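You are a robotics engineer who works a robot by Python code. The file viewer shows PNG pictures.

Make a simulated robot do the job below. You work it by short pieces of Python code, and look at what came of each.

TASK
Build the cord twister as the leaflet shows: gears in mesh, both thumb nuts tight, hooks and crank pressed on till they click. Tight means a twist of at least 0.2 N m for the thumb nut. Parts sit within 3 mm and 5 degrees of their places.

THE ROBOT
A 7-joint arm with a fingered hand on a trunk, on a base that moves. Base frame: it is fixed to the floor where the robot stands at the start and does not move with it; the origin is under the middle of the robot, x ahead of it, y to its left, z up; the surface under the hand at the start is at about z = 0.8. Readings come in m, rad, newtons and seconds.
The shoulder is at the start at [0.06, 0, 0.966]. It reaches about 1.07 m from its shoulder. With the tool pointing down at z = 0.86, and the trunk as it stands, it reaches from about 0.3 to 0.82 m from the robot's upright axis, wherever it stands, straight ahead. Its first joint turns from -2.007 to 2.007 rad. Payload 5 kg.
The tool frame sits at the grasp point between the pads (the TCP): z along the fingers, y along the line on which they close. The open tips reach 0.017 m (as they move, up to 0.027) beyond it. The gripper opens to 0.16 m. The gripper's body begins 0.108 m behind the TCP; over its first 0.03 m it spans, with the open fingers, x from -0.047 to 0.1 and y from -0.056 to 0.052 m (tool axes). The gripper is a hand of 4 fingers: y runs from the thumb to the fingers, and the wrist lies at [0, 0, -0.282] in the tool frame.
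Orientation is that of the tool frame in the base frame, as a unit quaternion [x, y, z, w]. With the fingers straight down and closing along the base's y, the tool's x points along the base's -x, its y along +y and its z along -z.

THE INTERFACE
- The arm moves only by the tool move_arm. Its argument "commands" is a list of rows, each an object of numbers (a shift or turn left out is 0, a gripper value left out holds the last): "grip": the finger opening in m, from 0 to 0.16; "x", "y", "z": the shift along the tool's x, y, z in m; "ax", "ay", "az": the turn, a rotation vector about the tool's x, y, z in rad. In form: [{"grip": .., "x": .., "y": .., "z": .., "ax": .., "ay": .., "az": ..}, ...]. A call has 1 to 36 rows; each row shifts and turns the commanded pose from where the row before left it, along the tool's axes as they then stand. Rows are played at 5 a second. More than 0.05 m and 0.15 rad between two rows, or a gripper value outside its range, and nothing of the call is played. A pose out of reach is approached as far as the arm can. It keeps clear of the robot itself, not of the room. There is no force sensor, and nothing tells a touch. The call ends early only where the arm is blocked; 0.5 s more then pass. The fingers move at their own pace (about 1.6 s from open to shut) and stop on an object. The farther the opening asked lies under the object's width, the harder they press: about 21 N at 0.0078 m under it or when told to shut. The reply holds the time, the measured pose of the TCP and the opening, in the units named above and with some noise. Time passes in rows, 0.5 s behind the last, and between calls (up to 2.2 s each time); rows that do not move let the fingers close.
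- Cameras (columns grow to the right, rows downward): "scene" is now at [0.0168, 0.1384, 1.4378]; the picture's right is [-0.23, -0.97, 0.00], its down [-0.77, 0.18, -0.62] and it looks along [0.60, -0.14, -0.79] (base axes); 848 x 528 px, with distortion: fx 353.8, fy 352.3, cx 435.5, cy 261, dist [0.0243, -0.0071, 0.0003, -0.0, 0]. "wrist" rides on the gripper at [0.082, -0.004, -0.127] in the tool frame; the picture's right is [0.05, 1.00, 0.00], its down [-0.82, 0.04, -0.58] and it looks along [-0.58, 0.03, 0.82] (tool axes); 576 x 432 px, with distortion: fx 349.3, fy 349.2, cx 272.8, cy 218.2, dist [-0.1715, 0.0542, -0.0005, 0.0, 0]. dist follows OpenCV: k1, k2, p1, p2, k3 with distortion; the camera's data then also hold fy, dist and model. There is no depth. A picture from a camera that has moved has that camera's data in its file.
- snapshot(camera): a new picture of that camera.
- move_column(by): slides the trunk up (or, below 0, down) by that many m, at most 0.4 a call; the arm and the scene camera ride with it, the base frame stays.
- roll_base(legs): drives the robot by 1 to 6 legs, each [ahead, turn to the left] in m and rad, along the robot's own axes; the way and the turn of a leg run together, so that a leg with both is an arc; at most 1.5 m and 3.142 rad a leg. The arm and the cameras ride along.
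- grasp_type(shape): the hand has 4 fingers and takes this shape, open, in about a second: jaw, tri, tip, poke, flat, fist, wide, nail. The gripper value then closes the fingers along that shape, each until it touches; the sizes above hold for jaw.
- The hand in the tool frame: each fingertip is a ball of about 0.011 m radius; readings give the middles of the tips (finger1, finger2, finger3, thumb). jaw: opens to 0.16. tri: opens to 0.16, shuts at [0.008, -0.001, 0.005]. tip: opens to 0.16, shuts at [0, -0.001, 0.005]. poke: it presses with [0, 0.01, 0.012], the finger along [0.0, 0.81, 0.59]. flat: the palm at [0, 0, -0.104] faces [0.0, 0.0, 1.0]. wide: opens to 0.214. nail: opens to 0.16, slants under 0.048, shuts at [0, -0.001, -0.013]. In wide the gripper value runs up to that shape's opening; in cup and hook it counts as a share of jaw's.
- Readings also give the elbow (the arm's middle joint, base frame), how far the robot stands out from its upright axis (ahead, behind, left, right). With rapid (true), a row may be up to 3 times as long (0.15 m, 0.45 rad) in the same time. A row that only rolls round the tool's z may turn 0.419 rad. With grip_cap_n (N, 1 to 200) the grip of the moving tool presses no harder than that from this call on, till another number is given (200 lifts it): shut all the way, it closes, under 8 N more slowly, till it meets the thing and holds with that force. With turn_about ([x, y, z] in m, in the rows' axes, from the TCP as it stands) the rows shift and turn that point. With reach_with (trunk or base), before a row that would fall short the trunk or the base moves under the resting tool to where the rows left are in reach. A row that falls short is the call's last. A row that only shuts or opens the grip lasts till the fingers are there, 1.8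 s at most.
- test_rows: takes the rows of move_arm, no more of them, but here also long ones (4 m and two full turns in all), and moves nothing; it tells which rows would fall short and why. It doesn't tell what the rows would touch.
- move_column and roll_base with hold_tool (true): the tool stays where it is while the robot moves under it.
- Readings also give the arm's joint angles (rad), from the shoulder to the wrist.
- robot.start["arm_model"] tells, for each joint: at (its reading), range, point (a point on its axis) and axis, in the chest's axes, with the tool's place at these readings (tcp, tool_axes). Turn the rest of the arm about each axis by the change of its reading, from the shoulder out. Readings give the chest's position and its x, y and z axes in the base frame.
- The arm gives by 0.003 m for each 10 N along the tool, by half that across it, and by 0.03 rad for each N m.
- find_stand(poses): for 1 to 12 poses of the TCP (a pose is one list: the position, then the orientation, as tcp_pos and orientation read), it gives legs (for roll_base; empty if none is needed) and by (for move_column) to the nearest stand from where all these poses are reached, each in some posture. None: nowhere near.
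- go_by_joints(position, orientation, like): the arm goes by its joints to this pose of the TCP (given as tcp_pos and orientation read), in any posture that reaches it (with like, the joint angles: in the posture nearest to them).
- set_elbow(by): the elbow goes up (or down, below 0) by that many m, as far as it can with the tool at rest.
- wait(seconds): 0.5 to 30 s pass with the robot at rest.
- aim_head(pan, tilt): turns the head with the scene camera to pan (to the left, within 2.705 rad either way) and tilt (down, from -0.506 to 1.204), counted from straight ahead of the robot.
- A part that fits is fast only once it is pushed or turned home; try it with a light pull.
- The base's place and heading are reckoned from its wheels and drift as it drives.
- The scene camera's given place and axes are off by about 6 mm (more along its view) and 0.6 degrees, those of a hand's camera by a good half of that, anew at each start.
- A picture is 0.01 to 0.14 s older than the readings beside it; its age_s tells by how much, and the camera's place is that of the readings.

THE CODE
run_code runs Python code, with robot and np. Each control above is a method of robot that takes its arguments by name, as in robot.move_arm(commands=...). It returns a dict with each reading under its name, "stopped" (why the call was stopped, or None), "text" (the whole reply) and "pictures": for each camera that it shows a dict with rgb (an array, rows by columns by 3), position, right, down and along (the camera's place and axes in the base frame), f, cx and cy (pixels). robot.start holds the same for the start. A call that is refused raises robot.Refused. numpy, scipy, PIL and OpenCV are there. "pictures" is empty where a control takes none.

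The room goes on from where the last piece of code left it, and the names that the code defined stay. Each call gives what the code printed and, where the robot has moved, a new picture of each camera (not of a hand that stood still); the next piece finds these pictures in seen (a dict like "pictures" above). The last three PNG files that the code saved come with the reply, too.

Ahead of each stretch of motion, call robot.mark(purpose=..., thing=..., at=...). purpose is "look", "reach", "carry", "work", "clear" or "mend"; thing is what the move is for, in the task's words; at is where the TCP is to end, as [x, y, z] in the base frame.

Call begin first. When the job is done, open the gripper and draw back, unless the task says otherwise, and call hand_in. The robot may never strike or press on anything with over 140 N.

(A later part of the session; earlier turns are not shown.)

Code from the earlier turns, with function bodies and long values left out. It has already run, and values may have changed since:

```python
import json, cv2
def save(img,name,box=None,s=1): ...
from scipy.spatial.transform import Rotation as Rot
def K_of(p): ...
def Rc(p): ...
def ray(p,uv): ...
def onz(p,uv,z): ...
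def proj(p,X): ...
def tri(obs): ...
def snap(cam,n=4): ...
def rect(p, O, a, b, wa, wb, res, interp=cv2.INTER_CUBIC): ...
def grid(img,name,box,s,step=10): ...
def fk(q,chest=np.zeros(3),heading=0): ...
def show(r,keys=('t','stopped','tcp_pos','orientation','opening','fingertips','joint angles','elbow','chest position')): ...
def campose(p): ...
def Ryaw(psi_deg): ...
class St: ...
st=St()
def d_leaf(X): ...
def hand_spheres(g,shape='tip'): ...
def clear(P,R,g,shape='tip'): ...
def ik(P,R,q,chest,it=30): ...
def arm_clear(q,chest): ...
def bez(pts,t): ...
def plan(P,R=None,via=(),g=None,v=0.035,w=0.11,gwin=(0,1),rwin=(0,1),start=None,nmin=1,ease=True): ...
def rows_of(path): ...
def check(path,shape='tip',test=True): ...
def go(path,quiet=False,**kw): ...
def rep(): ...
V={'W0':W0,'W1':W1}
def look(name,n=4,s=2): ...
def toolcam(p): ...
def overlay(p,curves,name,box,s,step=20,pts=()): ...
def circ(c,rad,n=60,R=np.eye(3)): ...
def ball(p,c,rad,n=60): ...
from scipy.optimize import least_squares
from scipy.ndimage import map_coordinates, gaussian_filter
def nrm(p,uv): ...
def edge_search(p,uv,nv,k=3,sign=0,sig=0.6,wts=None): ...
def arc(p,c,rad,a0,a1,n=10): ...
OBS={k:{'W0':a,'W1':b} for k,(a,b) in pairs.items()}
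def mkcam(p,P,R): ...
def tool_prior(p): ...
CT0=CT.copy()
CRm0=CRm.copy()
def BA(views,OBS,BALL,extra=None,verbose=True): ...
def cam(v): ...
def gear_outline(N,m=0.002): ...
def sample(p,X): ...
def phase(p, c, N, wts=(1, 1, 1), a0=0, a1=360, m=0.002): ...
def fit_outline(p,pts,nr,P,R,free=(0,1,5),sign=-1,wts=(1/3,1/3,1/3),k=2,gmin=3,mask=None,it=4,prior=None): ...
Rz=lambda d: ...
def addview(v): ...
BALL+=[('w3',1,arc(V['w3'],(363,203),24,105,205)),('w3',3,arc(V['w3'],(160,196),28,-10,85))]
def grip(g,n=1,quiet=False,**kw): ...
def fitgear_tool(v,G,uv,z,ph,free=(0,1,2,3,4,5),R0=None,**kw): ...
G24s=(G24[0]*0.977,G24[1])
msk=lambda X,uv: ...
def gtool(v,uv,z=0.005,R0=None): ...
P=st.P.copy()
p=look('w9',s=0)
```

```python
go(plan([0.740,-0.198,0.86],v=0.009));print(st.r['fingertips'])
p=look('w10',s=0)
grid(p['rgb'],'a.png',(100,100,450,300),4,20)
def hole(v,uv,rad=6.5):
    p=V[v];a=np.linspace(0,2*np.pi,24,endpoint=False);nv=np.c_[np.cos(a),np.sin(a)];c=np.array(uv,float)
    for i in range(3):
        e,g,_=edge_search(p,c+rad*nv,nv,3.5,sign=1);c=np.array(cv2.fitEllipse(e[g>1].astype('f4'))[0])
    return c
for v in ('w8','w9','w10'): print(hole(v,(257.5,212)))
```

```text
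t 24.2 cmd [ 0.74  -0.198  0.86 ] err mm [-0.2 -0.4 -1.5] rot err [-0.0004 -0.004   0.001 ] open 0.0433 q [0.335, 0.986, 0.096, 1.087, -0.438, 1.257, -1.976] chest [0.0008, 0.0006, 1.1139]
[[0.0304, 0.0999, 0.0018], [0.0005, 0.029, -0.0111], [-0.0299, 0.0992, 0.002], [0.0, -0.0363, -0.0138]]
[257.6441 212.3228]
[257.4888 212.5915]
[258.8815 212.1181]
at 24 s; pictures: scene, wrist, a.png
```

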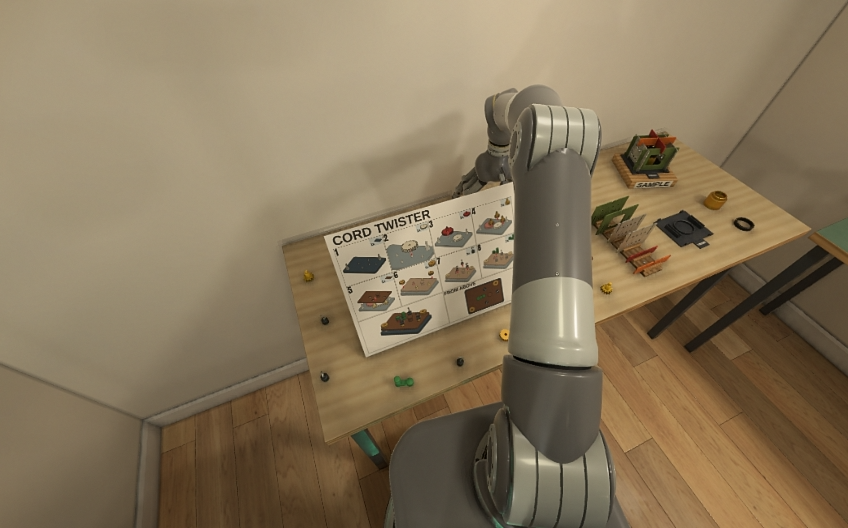

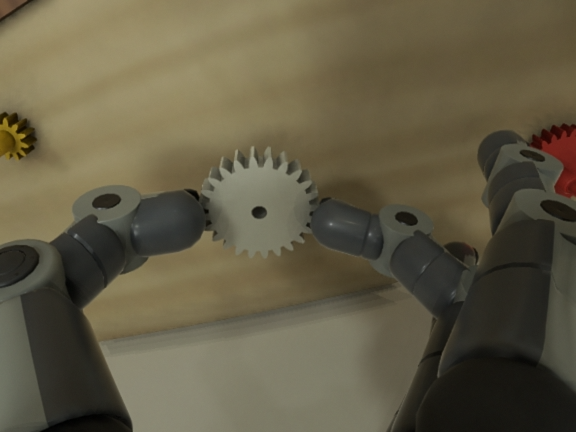

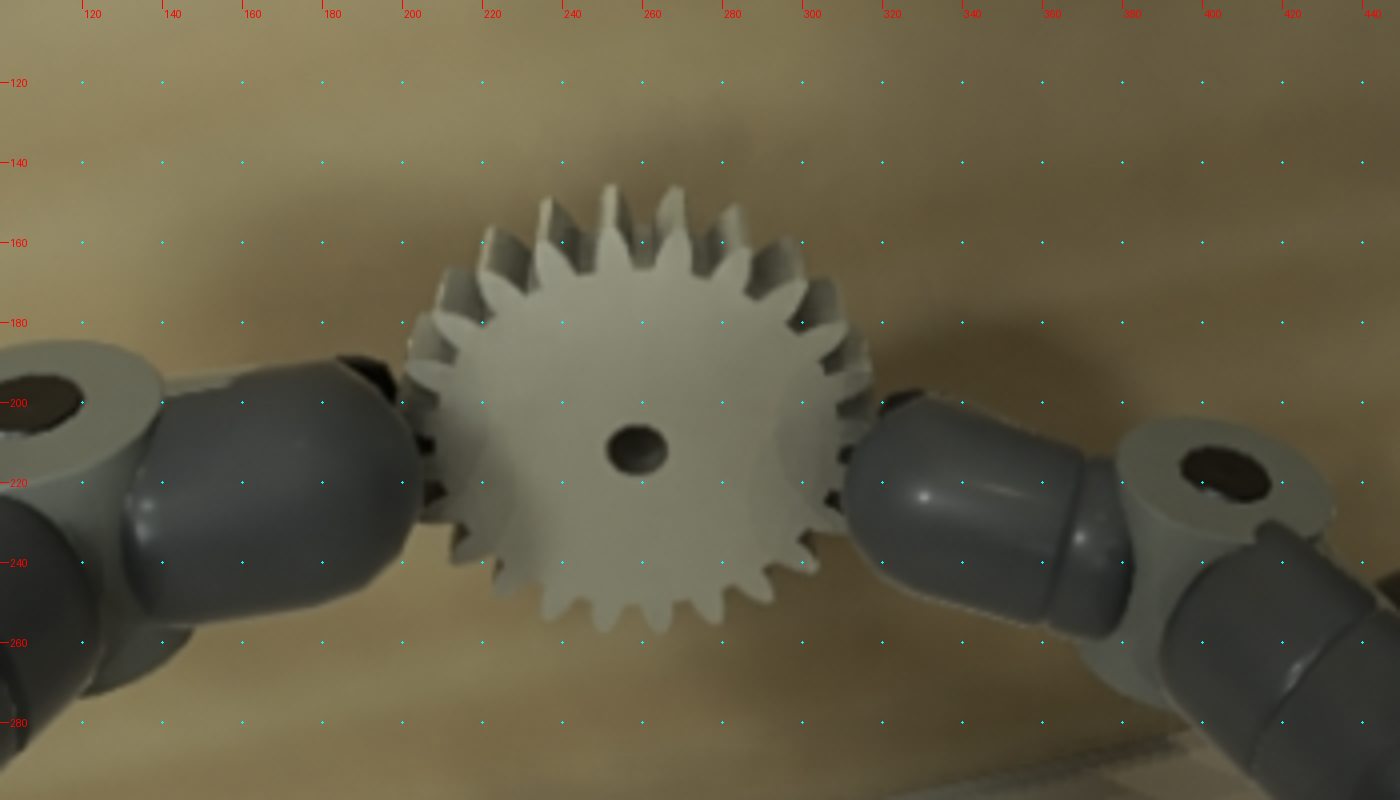

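```python
path=plan([0.681,0.158,0.895],Ryaw(-15),via=[(0.737,-0.18,0.90),(0.70,0.0,0.895)],v=0.03)
check(path,test=False)
go(path);print(st.r['fingertips']);p=look('w11')
```

```text
rows 17 min clear leaf,wall,arm,-ikerr [ 0.0497  0.0474  0.0869 -0.    ] q end [-0.17  0.76  0.12  1.42 -0.41  1.13 -1.31] q7 range [-1.97 -1.31]
t 28.1 cmd [0.681 0.158 0.895] err mm [-0.4 -0.2 -0.7] rot err [-0.0022 -0.0017  0.0032] open 0.0433 q [-0.166, 0.764, 0.127, 1.417, -0.419, 1.134, -1.299] chest [0.0009, 0.0006, 1.1139]
[[0.0304, 0.0999, 0.0018], [0.0005, 0.029, -0.0111], [-0.0299, 0.0992, 0.002], [0.0, -0.0363, -0.0138]]
at 28 s; pictures: scene, wrist, w11.png
```

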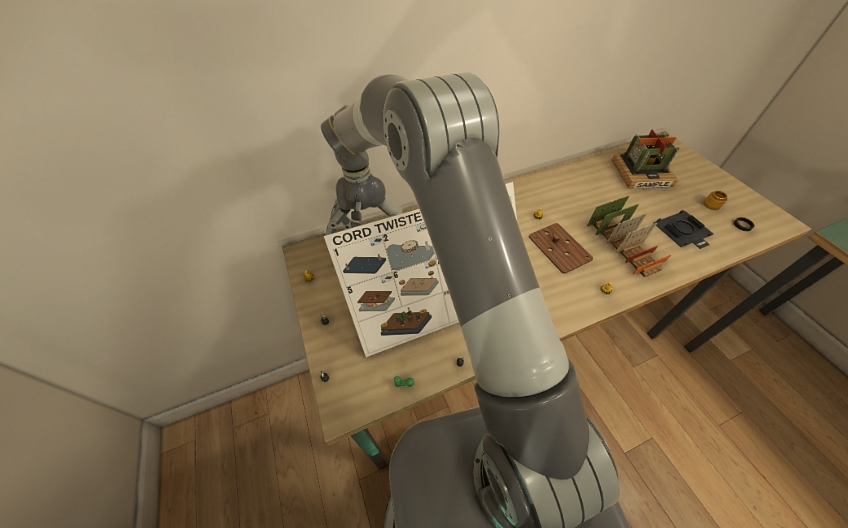

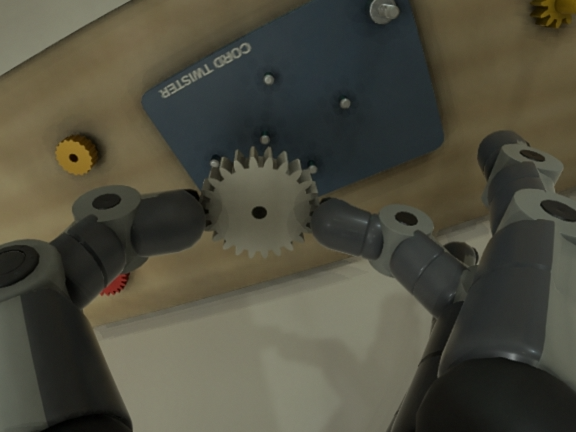

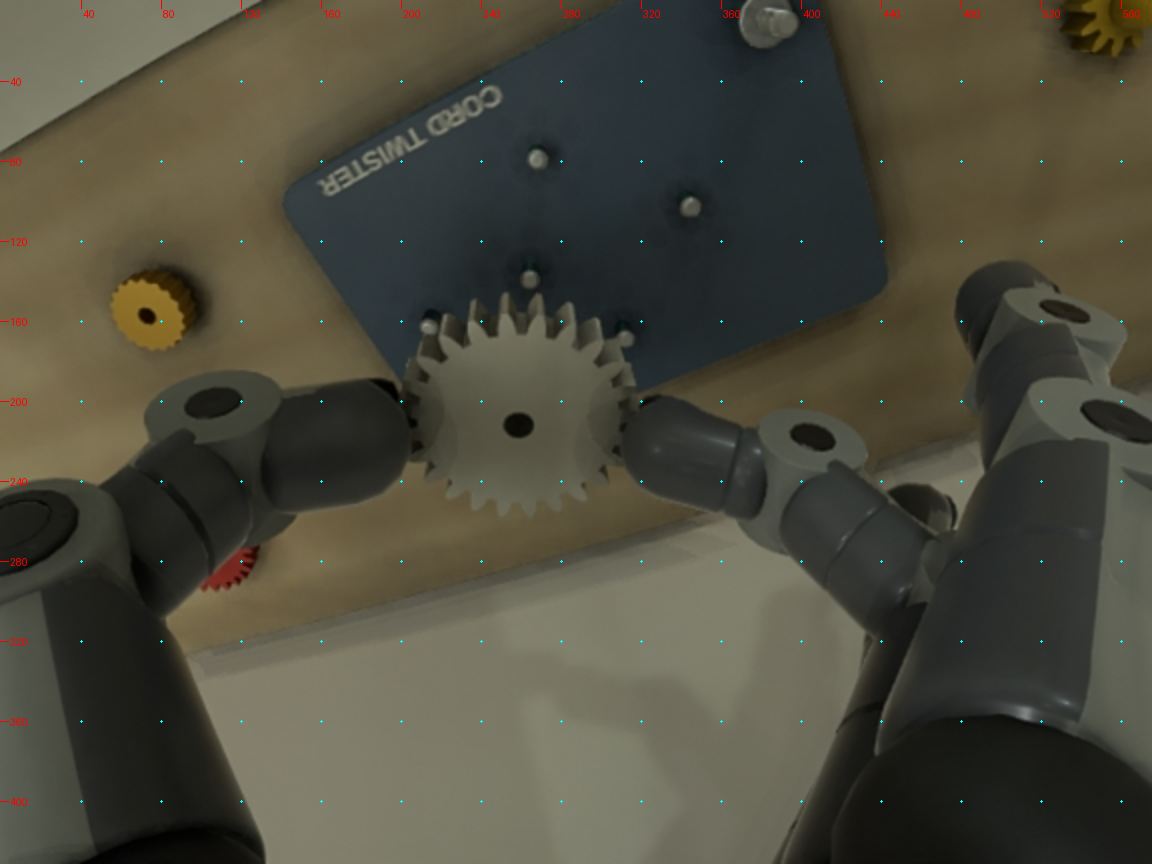

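```python
S3=snap('scene')
p=V['w11']
grid(p['rgb'],'a.png',(195,60,365,185),8,10)
grid(p['rgb'],'b.png',(340,0,460,160),7,10)
grid(p['rgb'],'c.png',(40,30,260,190),6,10)
```

```text
at 28 s; pictures: a.png, b.png, c.png
```

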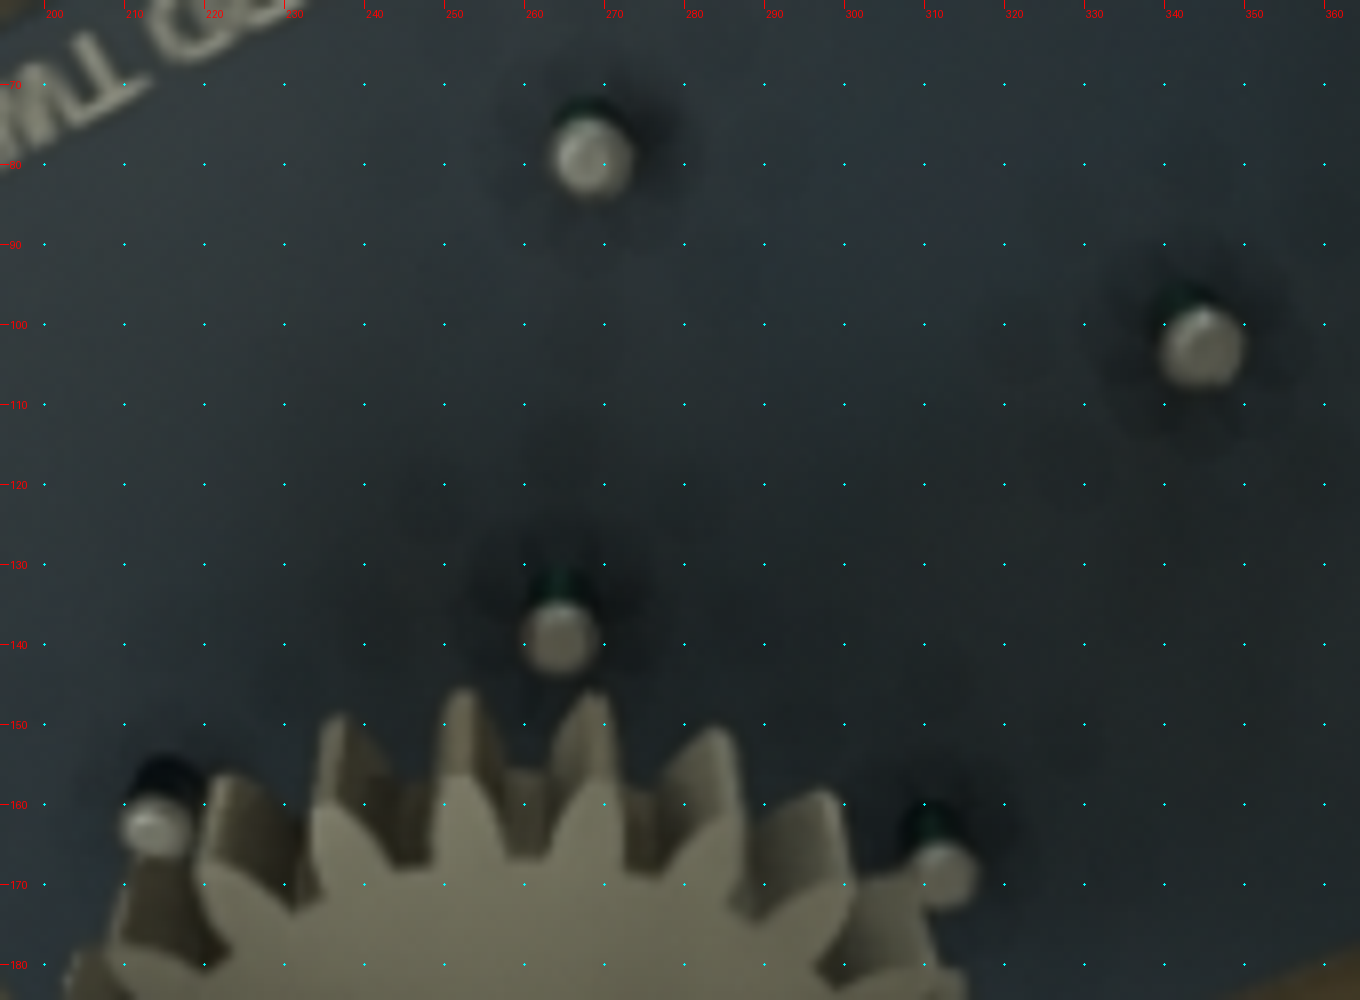

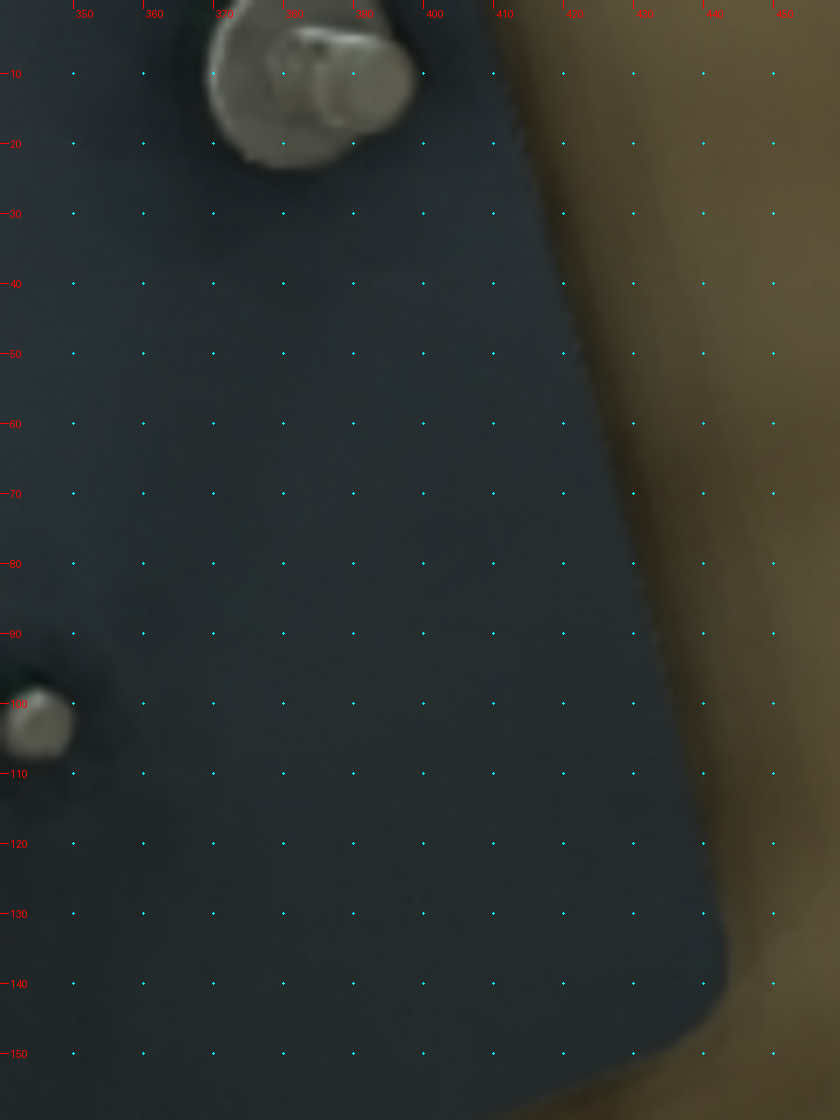

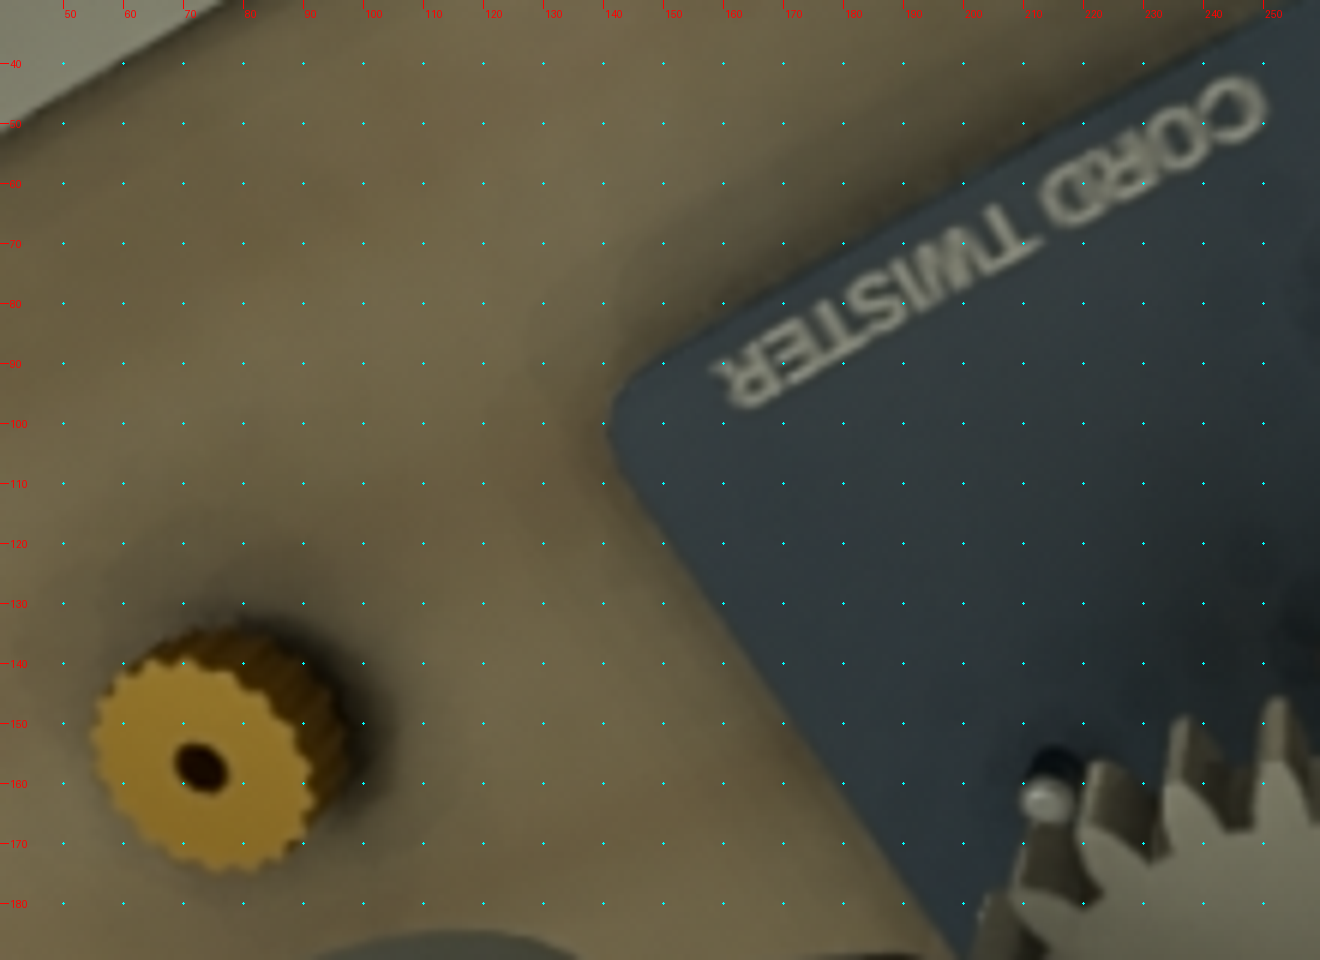

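```python
def blob(v,uv,rad,sign=-1,k=2.0,wts=None,a0=0,a1=360):
    p=V[v];a=np.radians(np.linspace(a0,a1,24,endpoint=False));nv=np.c_[np.cos(a),-np.sin(a)];c=np.array(uv,float)
    for i in range(3):
        e,g,_=edge_search(p,c+rad*nv,nv,k,sign=sign,wts=wts);ok=g>0.3*np.median(g)+0.3
        so=least_squares(lambda x:np.linalg.norm(e[ok]-x[:2],axis=1)-x[2],np.r_[c,rad],loss='soft_l1',f_scale=0.3);c=so.x[:2];rad=so.x[2]
    return c,rad
for k,uv in dict(pinN=(268.5,79.2),pinC=(264.4,139.2),pinR=(344.8,102.9),pinE=(214,162.8),pinF=(312.2,169)).items():
    c,ra=blob('w11',uv,4.6);print(k,c,ra);OBS.setdefault(k,{})['w11']=tuple(c)
OBS['pinR']['W1']=(419,96)
for k in ('pinN','pinC','pinR','pinE','pinF'):
    for v,ra in (('W0',2.5),('W1',2)):
        if v in OBS[k]: c,ra=blob(v,OBS[k][v],ra,k=1.5);print(k,v,c-OBS[k][v],ra);OBS[k][v]=tuple(c)
OBS['studN']['w11']=(392.3,11.6);OBS['nut1']['w11']=(73,157.4)
PINS=['pinC','pinE','pinN','pinF','pinR']
def extra(X):
    z=np.array([X[k][2] for k in PINS]);return np.r_[(z-z.mean())/0.0003,(X['studN'][2]-X['studF'][2])/0.001]
CT,CRm,T,X=BA(['W0','W1','w2','w3','w11'],OBS,BALL,extra)
for k in PINS+['studN','studF','nut1','pinionRtip','pinionLtip','white']:
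    d=X[k]-X['pinC'];print(k,X[k],round(np.hypot(*d[:2])*1e3,2),round(np.degrees(np.arctan2(d[1],d[0])),1))
c=cam('w11')
for h in (0.005,0.006,0.007,0.008): print(h,proj(c,X['pinE']-[0,0,h]),proj(c,X['pinC']-[0,0,h]))
print([onz(c,uv,0.812) for uv in ((160,77.5),(250,34),(150,113.5),(198,187),(413,15),(441,123),(425,153),(325,193))])
Pg,Rg=gtool('w11',(259,212),-0.005)
overlay(toolcam(p),[G24s[0]@Rg.T+Pg,G24s[0]@Rg.T+Pg+Rg[:,2]*0.008],'a.png',(190,135,330,265),8)
```

```text
pinN [268.6011  78.893 ] 4.498322772040168
pinC [264.4851 139.2065] 4.154480586490493
pinR [344.9474 103.0831] 4.839770176220586
pinE [214.2047 162.9723] 3.7809273663453986
pinF [312.4015 168.8947] 4.000021952420008
pinN W0 [0.1935 0.168 ] 2.3542540417797144
pinN W1 [0.0426 0.168 ] 1.5028627242374584
pinC W0 [-0.0571  0.1184] 2.1765501123513746
pinC W1 [-0.0738  0.1695] 1.4034710588076116
pinR W1 [0.0702 0.0438] 1.5301481103063939
pinE W0 [0.0739 0.1278] 1.964675556085065
pinE W1 [0.0305 0.0985] 1.5487966114606544
pinF W0 [0.041  0.0684] 1.9472137104553873
pinF W1 [0.0348 0.1085] 1.510885323369542
cost 19.3378598168959 n 220 mount d mm [0.0989 4.4482 1.742 ] +- [0.4832 0.5272 0.744 ] rot [ 0.0016  0.0021 -0.0009] +- [0.002  0.0023 0.0022] radii [0.0104 0.0123]
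[[-0.2 -0.  -0.1 -0.1 -0.2 -1.4]
 [ 0.1 -0.1  0.2  0.1  0.1  0.6]
 [ 0.1  0.2  0.1  0.2 -0.1 -0.1]
 [ 0.2  0.  -0.1  0.  -0.   0. ]
 [-0.2 -0.2 -0.1 -0.2  0.2  0.4]]
pinC [0.6819 0.1565 0.818 ] 0.0 0.0
pinE [0.691  0.1214 0.8179] 36.27 -75.5
pinN [0.6466 0.1667 0.8179] 36.79 163.9
pinF [0.7078 0.1824 0.818 ] 36.59 45.0
pinR [0.6688 0.2076 0.818 ] 52.73 104.4
studN [0.621  0.2318 0.8402] 96.82 129.0
studF [0.7315 0.1338 0.84  ] 54.49 -24.6
nut1 [0.6673 0.0247 0.8121] 132.63 -96.3
pinionRtip [ 0.7073 -0.3497  0.8282] 506.85 -87.1
pinionLtip [0.6325 0.3374 0.8337] 187.51 105.3
white [ 0.7417 -0.1992  0.8082] 360.68 -80.5
0.005 [215.3038 159.6765] [264.7029 136.2627]
0.006 [215.5195 159.0133] [264.7391 135.6657]
0.007 [215.7337 158.3551] [264.775  135.0733]
0.008 [215.9464 157.7018] [264.8106 134.4856]
[array([0.6326, 0.1043, 0.812 ]), array([0.6213, 0.1616, 0.812 ]), array([0.6519, 0.0902, 0.812 ]), array([0.7088, 0.1032, 0.812 ]), array([0.6275, 0.2515, 0.812 ]), array([0.6943, 0.2686, 0.812 ]), array([0.7138, 0.2584, 0.812 ]), array([0.7315, 0.1884, 0.812 ])]
gear in tool [-0.1438 -2.2808 -4.9407] [ 1.8285 -0.2697  7.3343] {'n': 159, 'rms': 0.27, 'bias': np.float64(0.18)}
at 28 s; pictures: a.png
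```

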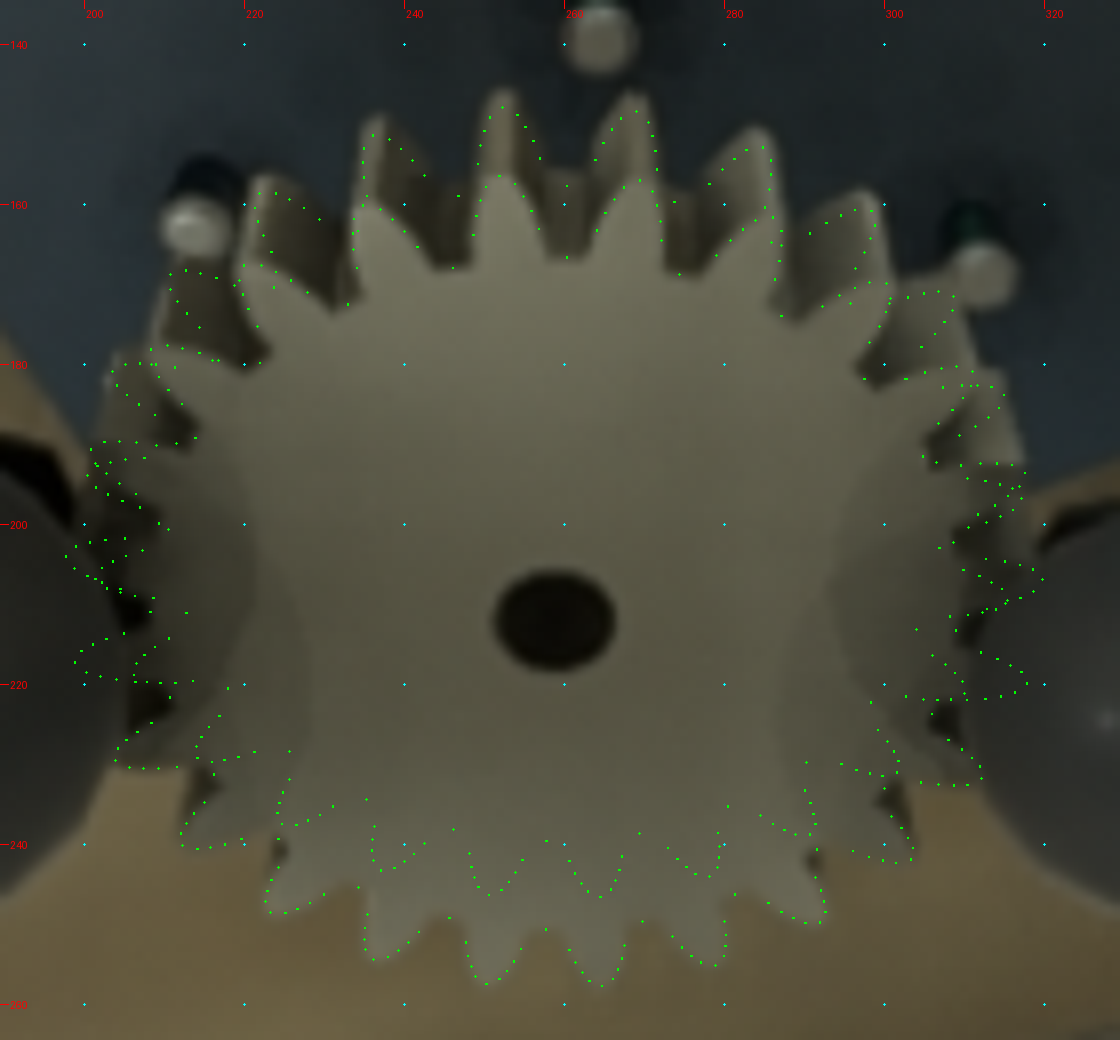

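```python
def gear3d(G,h):
    pts,nr=G;rad=np.hypot(pts[:,0],pts[:,1])
    b=(rad>rad.max()-0.0013)
    return np.r_[pts,pts[b]+[0,0,h]],np.r_[nr,nr[b]],np.r_[np.zeros(len(pts)),np.ones(b.sum())].astype(bool)
pts3,nr3,isb=gear3d(G24s,0.010)
def m3(X_,uv): return np.where(isb,X_[:,0]>0.014,np.abs(X_[:,0])>0.008)
for v in ('w9','w10','w11'):
    P_,R_,info=fit_outline(toolcam(V[v]),pts3,nr3,Pg,Rg,free=range(6),sign=0,wts=None,k=1.5,gmin=1.5,mask=m3,it=6)
    print(v,P_*1e3,Rot.from_matrix(R_).as_rotvec(degrees=True),info,'bottom',(P_+R_[:,2]*0.01)*1e3,hole(v,(258,212)))
Pg,Rg=P_,R_
overlay(toolcam(p),[pts3@Rg.T+Pg],'a.png',(190,135,330,265),8)
P,R=T['w11'];print('pinC in tool',R.T@(X['pinC']-P),'pose-cmd',(P-st.P)*1e3,Rot.from_matrix(R@st.R.T).as_rotvec())
```

```text
w9 [-0.3641 -2.8557 -5.0729] [-0.0199 -0.0024  7.3444] {'n': 221, 'rms': 0.28, 'bias': np.float64(0.3)} bottom [-0.3648 -2.8523  4.9271] [257.4977 212.5932]
w10 [-0.3907 -2.3344 -4.5438] [ 1.6402 -0.2997  7.3166] {'n': 217, 'rms': 0.31, 'bias': np.float64(0.25)} bottom [-0.4247 -2.6232  5.452 ] [258.8807 212.1235]
w11 [-0.278  -2.2878 -4.7672] [ 1.8051 -0.2053  7.3204] {'n': 218, 'rms': 0.31, 'bias': np.float64(0.22)} bottom [-0.2936 -2.6043  5.2277] [258.8827 212.1735]
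pinC in tool [-0.0015 -0.0016  0.0768] pose-cmd [-0.0564  0.5822 -0.2909] [-0.0015  0.      0.0037]
at 28 s; pictures: a.png
```

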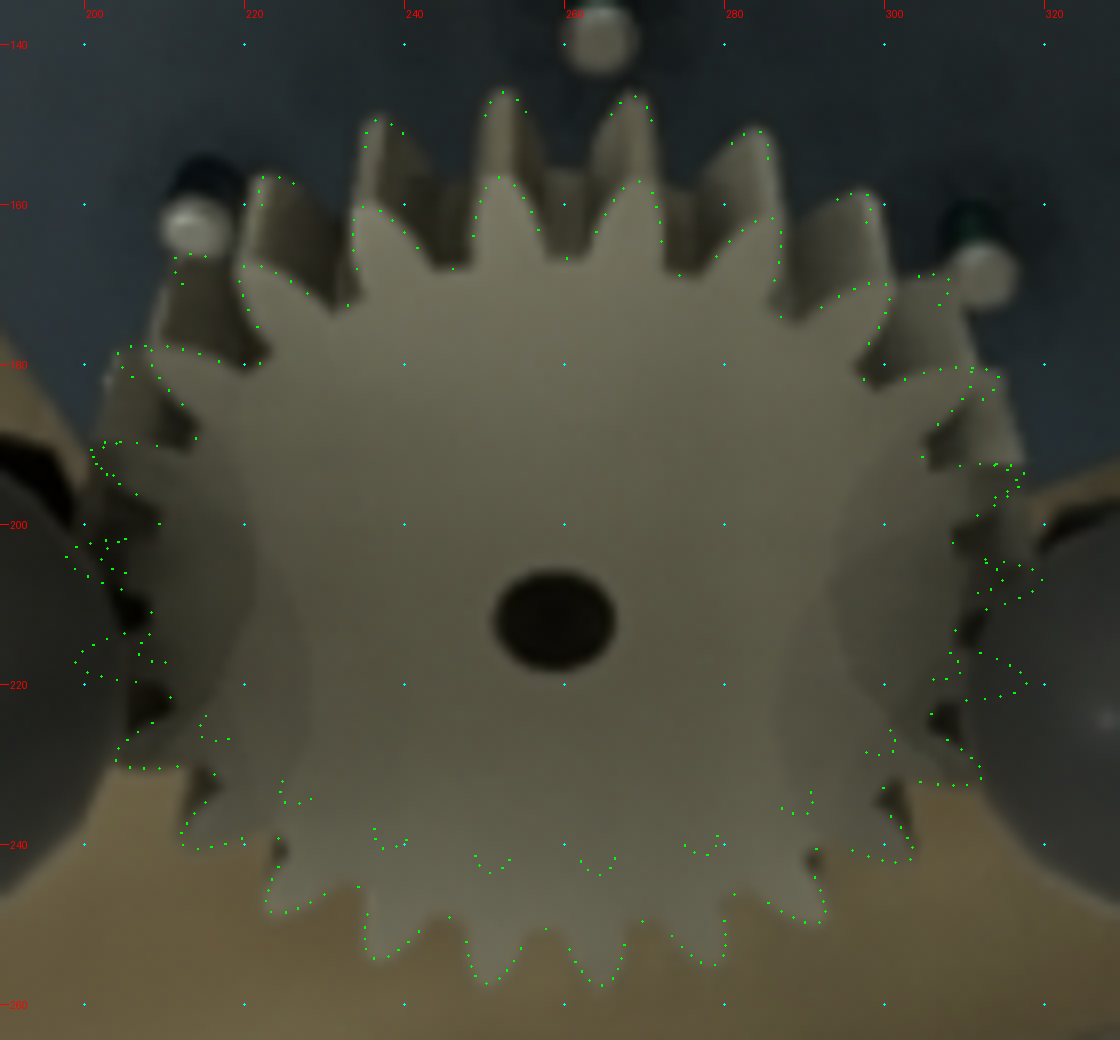

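```python
Rt=Ryaw(-15)@Rot.from_euler('x',-1.8,degrees=True).as_matrix()
b=np.array([-0.0003,-0.0026,0.0052])
Pt=X['pinC']+[0,0,0.007]-Rt@b-np.array([0,0.0003,0])
print(Pt)
go(plan(Pt,Rt,v=0.02));print(st.r['fingertips']);p=look('w12')
```

```text
[0.6823 0.1586 0.8302]
t 29.5 cmd [0.6823 0.1586 0.8302] err mm [ 0.1  0.8 -0.1] rot err [-0.0003  0.0062  0.003 ] open 0.0433 q [-0.143, 0.857, 0.145, 1.436, -0.375, 0.988, -1.264] chest [0.0009, 0.0006, 1.114]
[[0.0304, 0.0999, 0.0018], [0.0005, 0.029, -0.0111], [-0.0299, 0.0992, 0.002], [0.0, -0.0363, -0.0138]]
at 29 s; pictures: scene, wrist, w12.png
```

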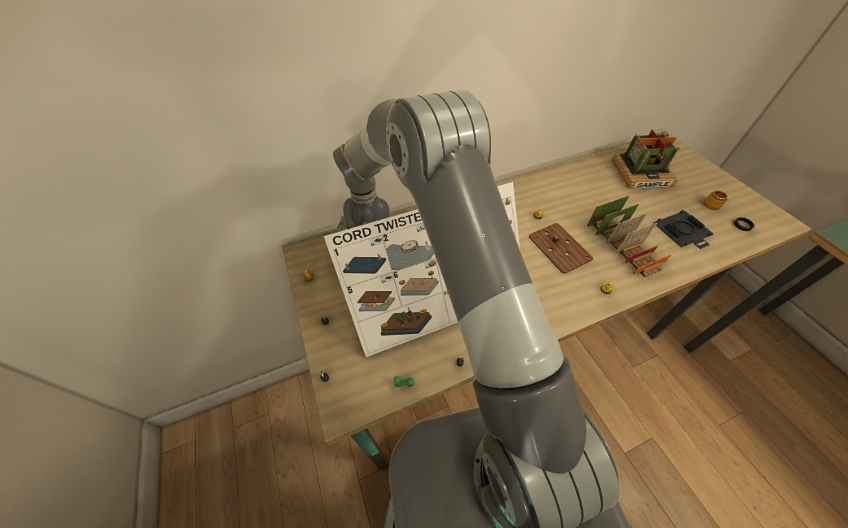

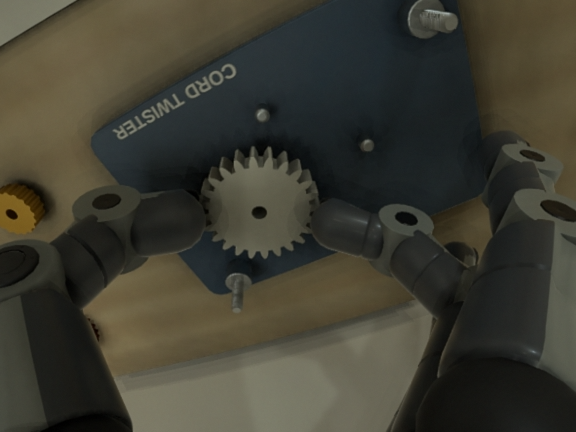

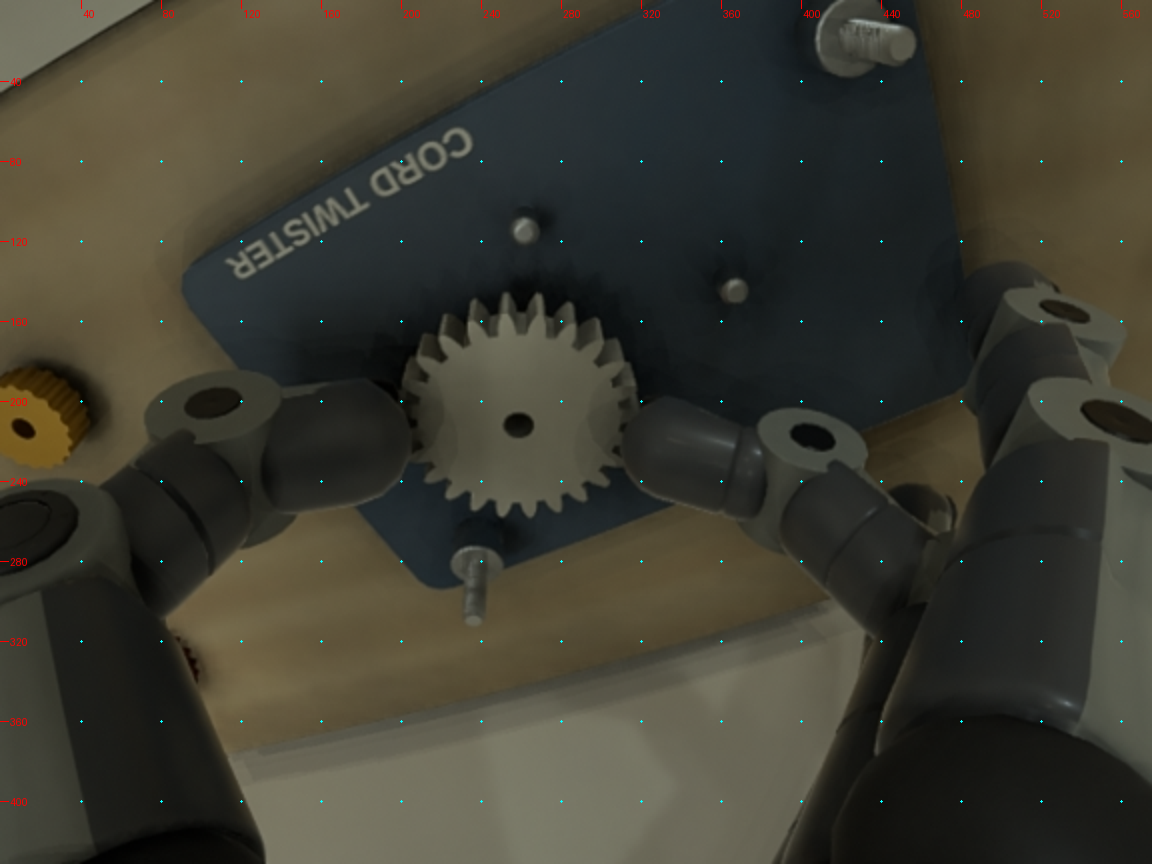

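```python
def tool_prior(p):
    R1=Rc(p)@CRm0.T;P1=p['position']-R1@CT0
    R2=Rot.from_quat(p['r']['orientation']).as_matrix();P2=np.array(p['r']['tcp_pos'])
    Pc,Rcmd=p['cmd']
    Pm=(P1+P2+Pc)/3 if np.linalg.norm((P1+P2)/2-Pc)<0.002 else (P1+P2)/2
    return Pm,Rot.from_matrix([R1,R2]).mean().as_matrix()
def patch(c,X0,half,res=0.0002):
    im=rect(c,np.array(X0)-[half,half,0],[1,0,0],[0,1,0],2*half+res/2,2*half+res/2,res)
    return gaussian_filter(im.astype('f4').mean(-1),1.0)
def track(vref,v,X0,half=0.006,srch=0.004,res=0.0002,Xv=None):
    # where the flat patch round X0 of view vref lies in view v
    Xv=X0 if Xv is None else Xv
    a=patch(cam(vref),X0,half,res);b=patch(cam(v),Xv,half+srch,res)
    m=cv2.matchTemplate(b,a,cv2.TM_CCOEFF_NORMED);j,i=np.unravel_index(m.argmax(),m.shape)
    if not(0<i<m.shape[1]-1 and 0<j<m.shape[0]-1): return None,0
    di=0.5*(m[j,i-1]-m[j,i+1])/(m[j,i-1]-2*m[j,i]+m[j,i+1]);dj=0.5*(m[j-1,i]-m[j+1,i])/(m[j-1,i]-2*m[j,i]+m[j+1,i])
    return proj(cam(v),np.array(Xv)+[(i+di)*res-srch,(j+dj)*res-srch,0]),float(m.max())
addview('w12')
for k,uv in dict(t0=(225,73),t1=(180,97),t2=(125,129)).items():
    X0=onz(cam('w12'),uv,0.810);OBS[k]={'w12':uv}
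    for v in ('w11','W0'):
        u_,sc=track('w12',v,X0,0.007);print(k,v,u_,sc)
        if sc>0.7: OBS[k][v]=tuple(u_)
for k,uv in dict(pinN=(262.3,115),pinR=(366.5,145)).items():
    c,ra=blob('w12',uv,6);print(k,c,ra);OBS[k]['w12']=tuple(c)
grid(p['rgb'],'a.png',(395,0,475,50),14,10);grid(p['rgb'],'b.png',(205,245,275,325),12,10)
grid(p['rgb'],'c.png',(240,95,390,165),9,10)
```

```text
t0 w11 [242.5567  49.3691] 0.9556466937065125
t0 W0 [428.8055  93.2205] 0.7862104177474976
t1 w11 [209.705   66.4593] 0.9635902047157288
t1 W0 [411.0098  95.8659] 0.7866789698600769
t2 w11 [168.1212  89.8102] 0.9735903739929199
t2 W0 [386.0317  99.7468] 0.7732527852058411
pinN [262.6692 114.7797] 6.2167186622398
pinR [367.328 144.982] 6.090428377448942
at 29 s; pictures: a.png, b.png, c.png
```

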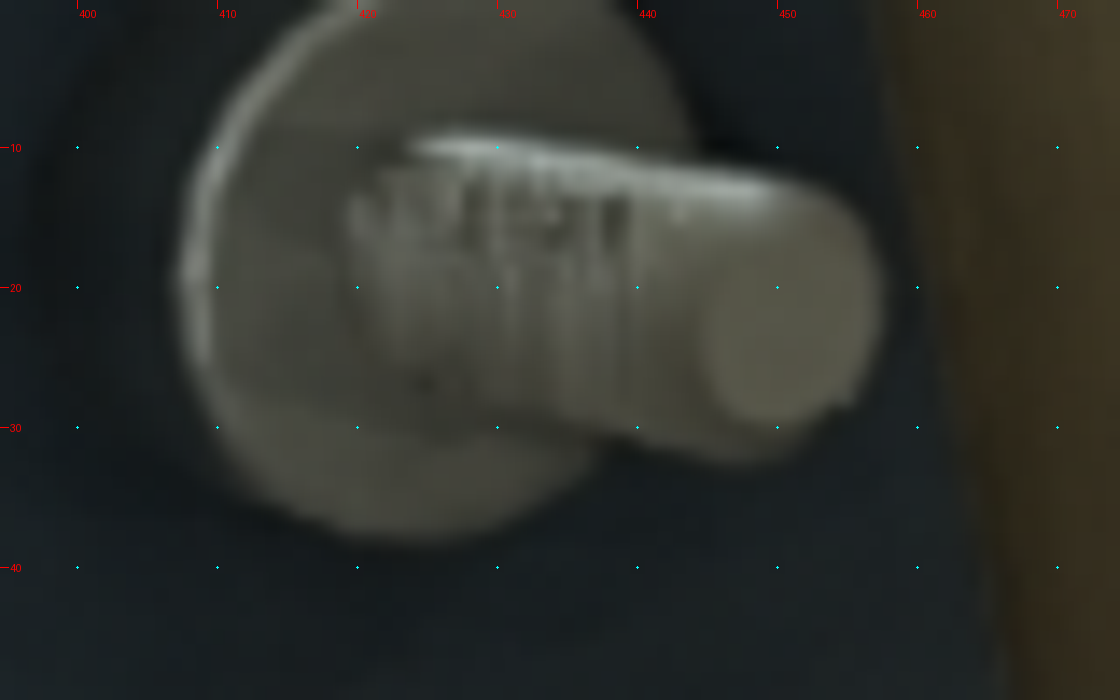

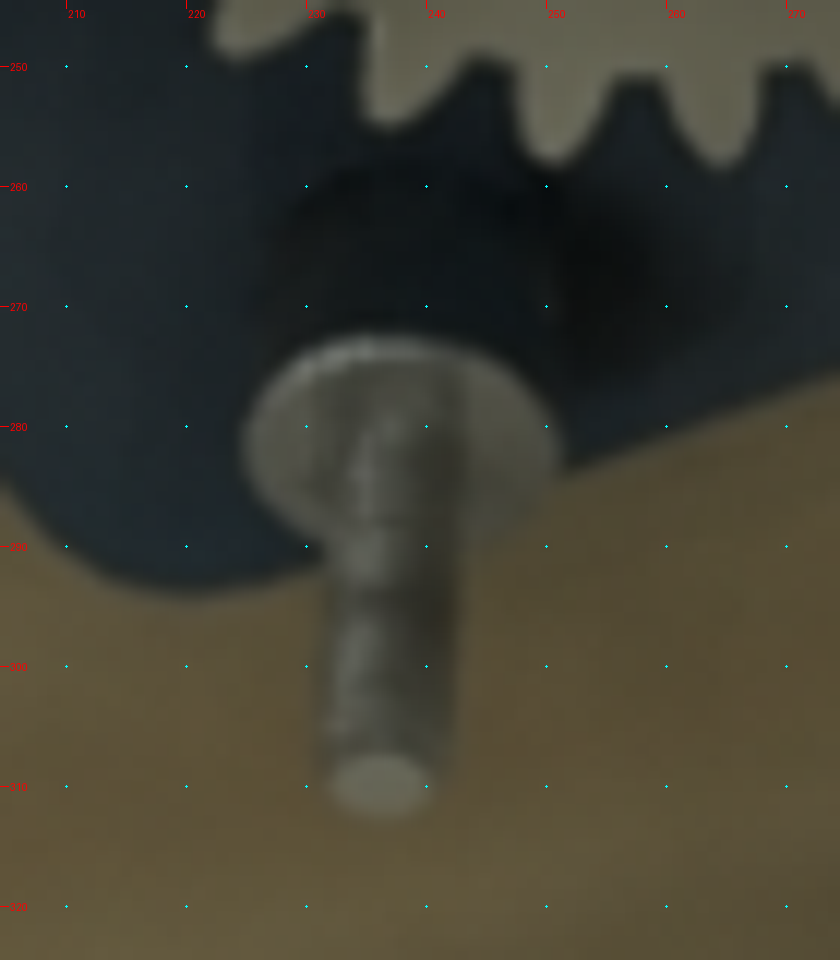

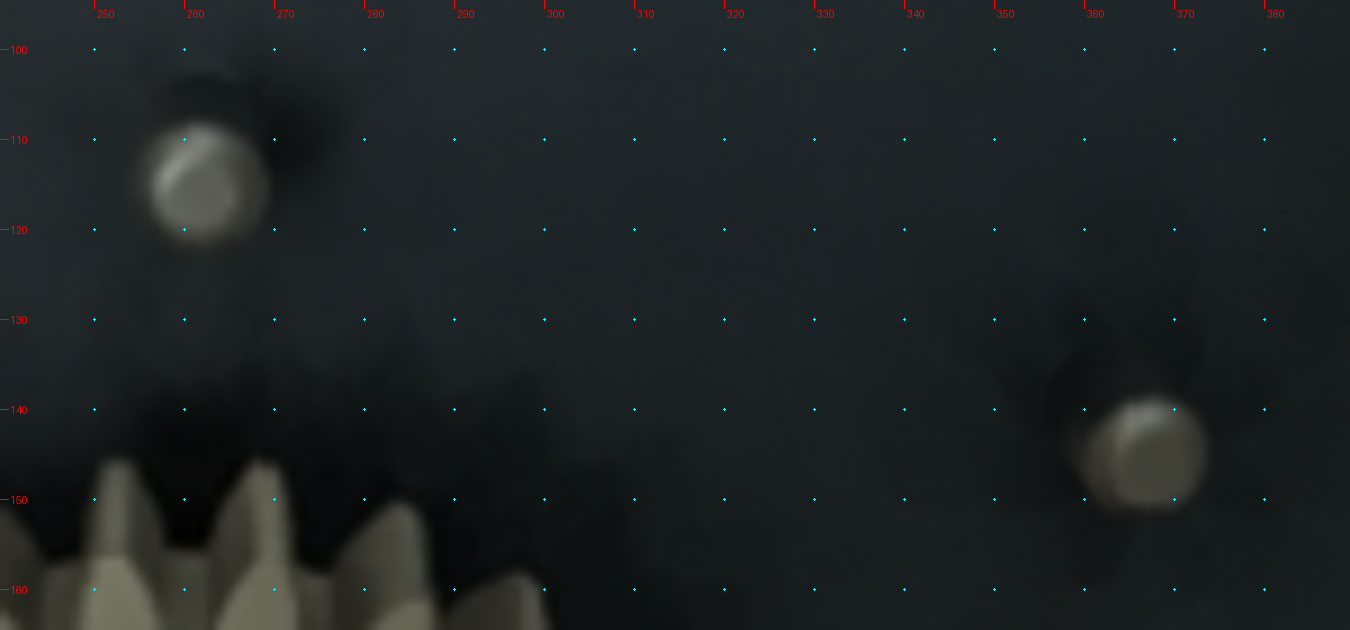

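```python
OBS['pinN'].update(w12=(262.0,114.9),w11=(268.4,79.0));OBS['pinR'].update(w12=(366.6,145.2),w11=(344.7,103.0));OBS['pinC']['w11']=(264.4,139.2)
OBS['studN'].update(w12=(451,22.6),w11=(393,11.6));OBS['studF']['w12']=(236.2,310)
OBS['nut1']['w12']=(11.3,214)
def extra(X):
    z=np.array([X[k][2] for k in PINS]);zt=np.array([X[k][2] for k in('t0','t1','t2')])
    d=[np.linalg.norm(X[k]-X['pinC']) for k in ('pinE','pinN','pinF')]
    return np.r_[(z-z.mean())/0.0002,(zt-zt.mean())/0.0002,(X['studN'][2]-X['studF'][2])/0.0005,(np.array(d)-np.mean(d))/0.0001]
views=['W0','W1','w2','w3','w11','w12']
CT,CRm,T,X=BA(views,OBS,BALL,extra)
for k in PINS+['studN','studF','nut1','t0','t1','t2','white']:
    d=X[k]-X['pinC'];print(k,X[k],round(np.hypot(*d[:2])*1e3,2),round(np.degrees(np.arctan2(d[1],d[0])),1),{v:tuple(np.round(proj(cam(v),X[k])-OBS[k][v],1).tolist()) for v in OBS[k]})
P_,R_,info=fit_outline(toolcam(V['w12']),pts3,nr3,Pg,Rg,free=range(6),sign=0,wts=None,k=1.5,gmin=1.5,mask=m3,it=6);b=P_+R_[:,2]*0.01;print(P_,b,Rot.from_matrix(R_).as_rotvec(degrees=True))
P,R=T['w12'];print('pin - gear bottom (world mm)',(X['pinC']-P-R@b)*1e3,'gear axis',R@R_[:,2])
```

```text
cost 24.332449958658486 n 260 mount d mm [0.2684 4.4463 1.9238] +- [0.4652 0.5046 0.7362] rot [ 0.0008  0.0007 -0.0002] +- [0.0018 0.0021 0.002 ] radii [0.0104 0.0124]
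[[-0.1  0.1  0.1  0.2 -0.1 -1.6]
 [-0.1 -0.   0.2 -0.   0.4  0.8]
 [ 0.1  0.3  0.1  0.2 -0.1 -0.1]
 [ 0.3  0.1 -0.1  0.  -0.   0. ]
 [ 0.1 -0.4 -0.  -0.   0.3 -0.5]
 [-0.4 -0.1 -0.3 -0.4 -0.5  0.6]]
pinC [0.6819 0.1566 0.819 ] 0.0 0.0 {'W0': (0.2, -0.3), 'W1': (-0.0, -0.2), 'w11': (0.2, 0.0)}
pinE [0.6911 0.1214 0.819 ] 36.39 -75.3 {'W0': (0.0, -0.2), 'W1': (-0.0, 0.0), 'w11': (-0.2, 0.3)}
pinN [0.6468 0.1664 0.819 ] 36.45 164.3 {'W0': (-0.1, -0.2), 'W1': (-0.1, -0.1), 'w11': (-0.1, 0.1), 'w12': (0.2, 0.1)}
pinF [0.7078 0.1822 0.8191] 36.43 44.7 {'W0': (-0.2, 0.1), 'W1': (0.2, 0.1), 'w11': (-0.1, -0.2)}
pinR [0.6689 0.207  0.819 ] 52.09 104.5 {'w11': (-0.3, -0.0), 'W1': (-0.2, 0.0), 'w12': (0.3, -0.0)}
studN [0.6214 0.2317 0.8417] 96.41 128.9 {'W0': (0.1, 0.2), 'W1': (0.2, 0.2), 'w11': (0.2, 0.1), 'w12': (-0.2, -0.1)}
studF [0.7315 0.1338 0.8415] 54.55 -24.7 {'W0': (0.2, 0.3), 'W1': (-0.1, -0.1), 'w12': (-0.1, -0.0)}
nut1 [0.6677 0.025  0.8125] 132.4 -96.2 {'W0': (-0.1, 0.0), 'W1': (0.1, 0.2), 'w11': (0.1, -0.0), 'w12': (-0.1, -0.0)}
t0 [0.629  0.1554 0.8116] 52.98 -178.7 {'w12': (0.1, -0.0), 'w11': (-0.1, -0.1), 'W0': (-0.1, 0.1)}
t1 [0.634  0.1347 0.8116] 52.72 -155.4 {'w12': (0.0, 0.1), 'w11': (0.0, -0.1), 'W0': (-0.1, -0.1)}
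t2 [0.6412 0.1063 0.8115] 64.71 -129.0 {'w12': (-0.1, 0.1), 'w11': (0.0, -0.1), 'W0': (0.1, -0.0)}
white [ 0.7421 -0.1991  0.8078] 360.72 -80.4 {'W0': (0.0, -0.0), 'W1': (-0.1, -0.2), 'w2': (0.0, 0.1), 'w3': (0.0, -0.0)}
[-0.0002 -0.0022 -0.0048] [-0.0003 -0.0026  0.0052] [ 1.8519 -0.3156  7.3926]
pin - gear bottom (world mm) [-0.0372 -0.3607 -5.4787] gear axis [-0.0017 -0.0046 -1.    ]
at 29 s; pictures: none, as the robot has not moved
```

```python
P=st.P+[0,-0.00035,0]
go([(P+[0,0,-z],st.R,0.0) for z in (0.002,0.004,0.0055,0.007,0.0085,0.010)]);print(st.r['fingertips']);p=look('w13')
P_,R_,info=fit_outline(toolcam(p),pts3,nr3,Pg,Rg,free=range(6),sign=0,wts=None,k=1.5,gmin=1.5,mask=m3,it=6);b=P_+R_[:,2]*0.01;print(P_,b,Rot.from_matrix(R_).as_rotvec(degrees=True),info)
def reg(v,obs={},text=True,show=True):
    # pose of the tool from base marks (obs: name->pixel) and the lettering, with the readings as a weak prior
    addview(v);obs=dict(obs)
    if text:
        for k in ('t0','t1','t2'):
            u_,sc=track('w12',v,X[k],0.007)
            if sc>0.75: obs[k]=u_
    P0,R0=T[v]
    def ap(x): return P0+x[:3],Rot.from_rotvec(x[3:]).as_matrix()@R0
    def f(x):
        P,R=ap(x);c=mkcam(V[v],P+R@CT,R@CRm)
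        return np.concatenate([x[:3]/0.0007,x[3:]/0.0015]+[(proj(c,X[k])-uv)/0.3 for k,uv in obs.items()])
    so=least_squares(f,np.zeros(6),x_scale=0.001,loss='soft_l1',f_scale=2);T[v]=ap(so.x)
    if show: print('reg',list(obs),'shift mm',np.round(so.x*1e3,2),'res',np.round(so.fun[6:]*0.3,1),'pose-cmd',np.round((T[v][0]-V[v]['cmd'][0])*1e3,2))
    return T[v]
P,R=reg('w13');print('pin - gear bottom',(X['pinC']-P-R@b)*1e3)
```

```text
t 30.9 cmd [0.6823 0.1583 0.8202] err mm [ 0.5  0.4 -0.1] rot err [-0.0026  0.0044  0.003 ] open 0.0433 q [-0.143, 0.871, 0.145, 1.438, -0.37, 0.969, -1.257] chest [0.0007, 0.0007, 1.114]
[[0.0305, 0.1008, 0.0022], [0.0005, 0.029, -0.0111], [-0.0299, 0.0992, 0.002], [0.0, -0.0363, -0.0138]]
[-0.0003 -0.0022 -0.0048] [-0.0001 -0.0026  0.0052] [2.0105 1.5072 7.3822] {'n': 219, 'rms': 0.23, 'bias': np.float64(0.29)}
reg ['t0', 't1', 't2'] shift mm [-0.44  0.36  0.05 -0.03  0.02 -0.28] res [ 0.1 -0.   0.   0.  -0.1 -0. ] pose-cmd [ 0.11  0.75 -0.01]
pin - gear bottom [ 0.1    -0.0734  4.0972]
at 31 s; pictures: scene, wrist, w13.png
```

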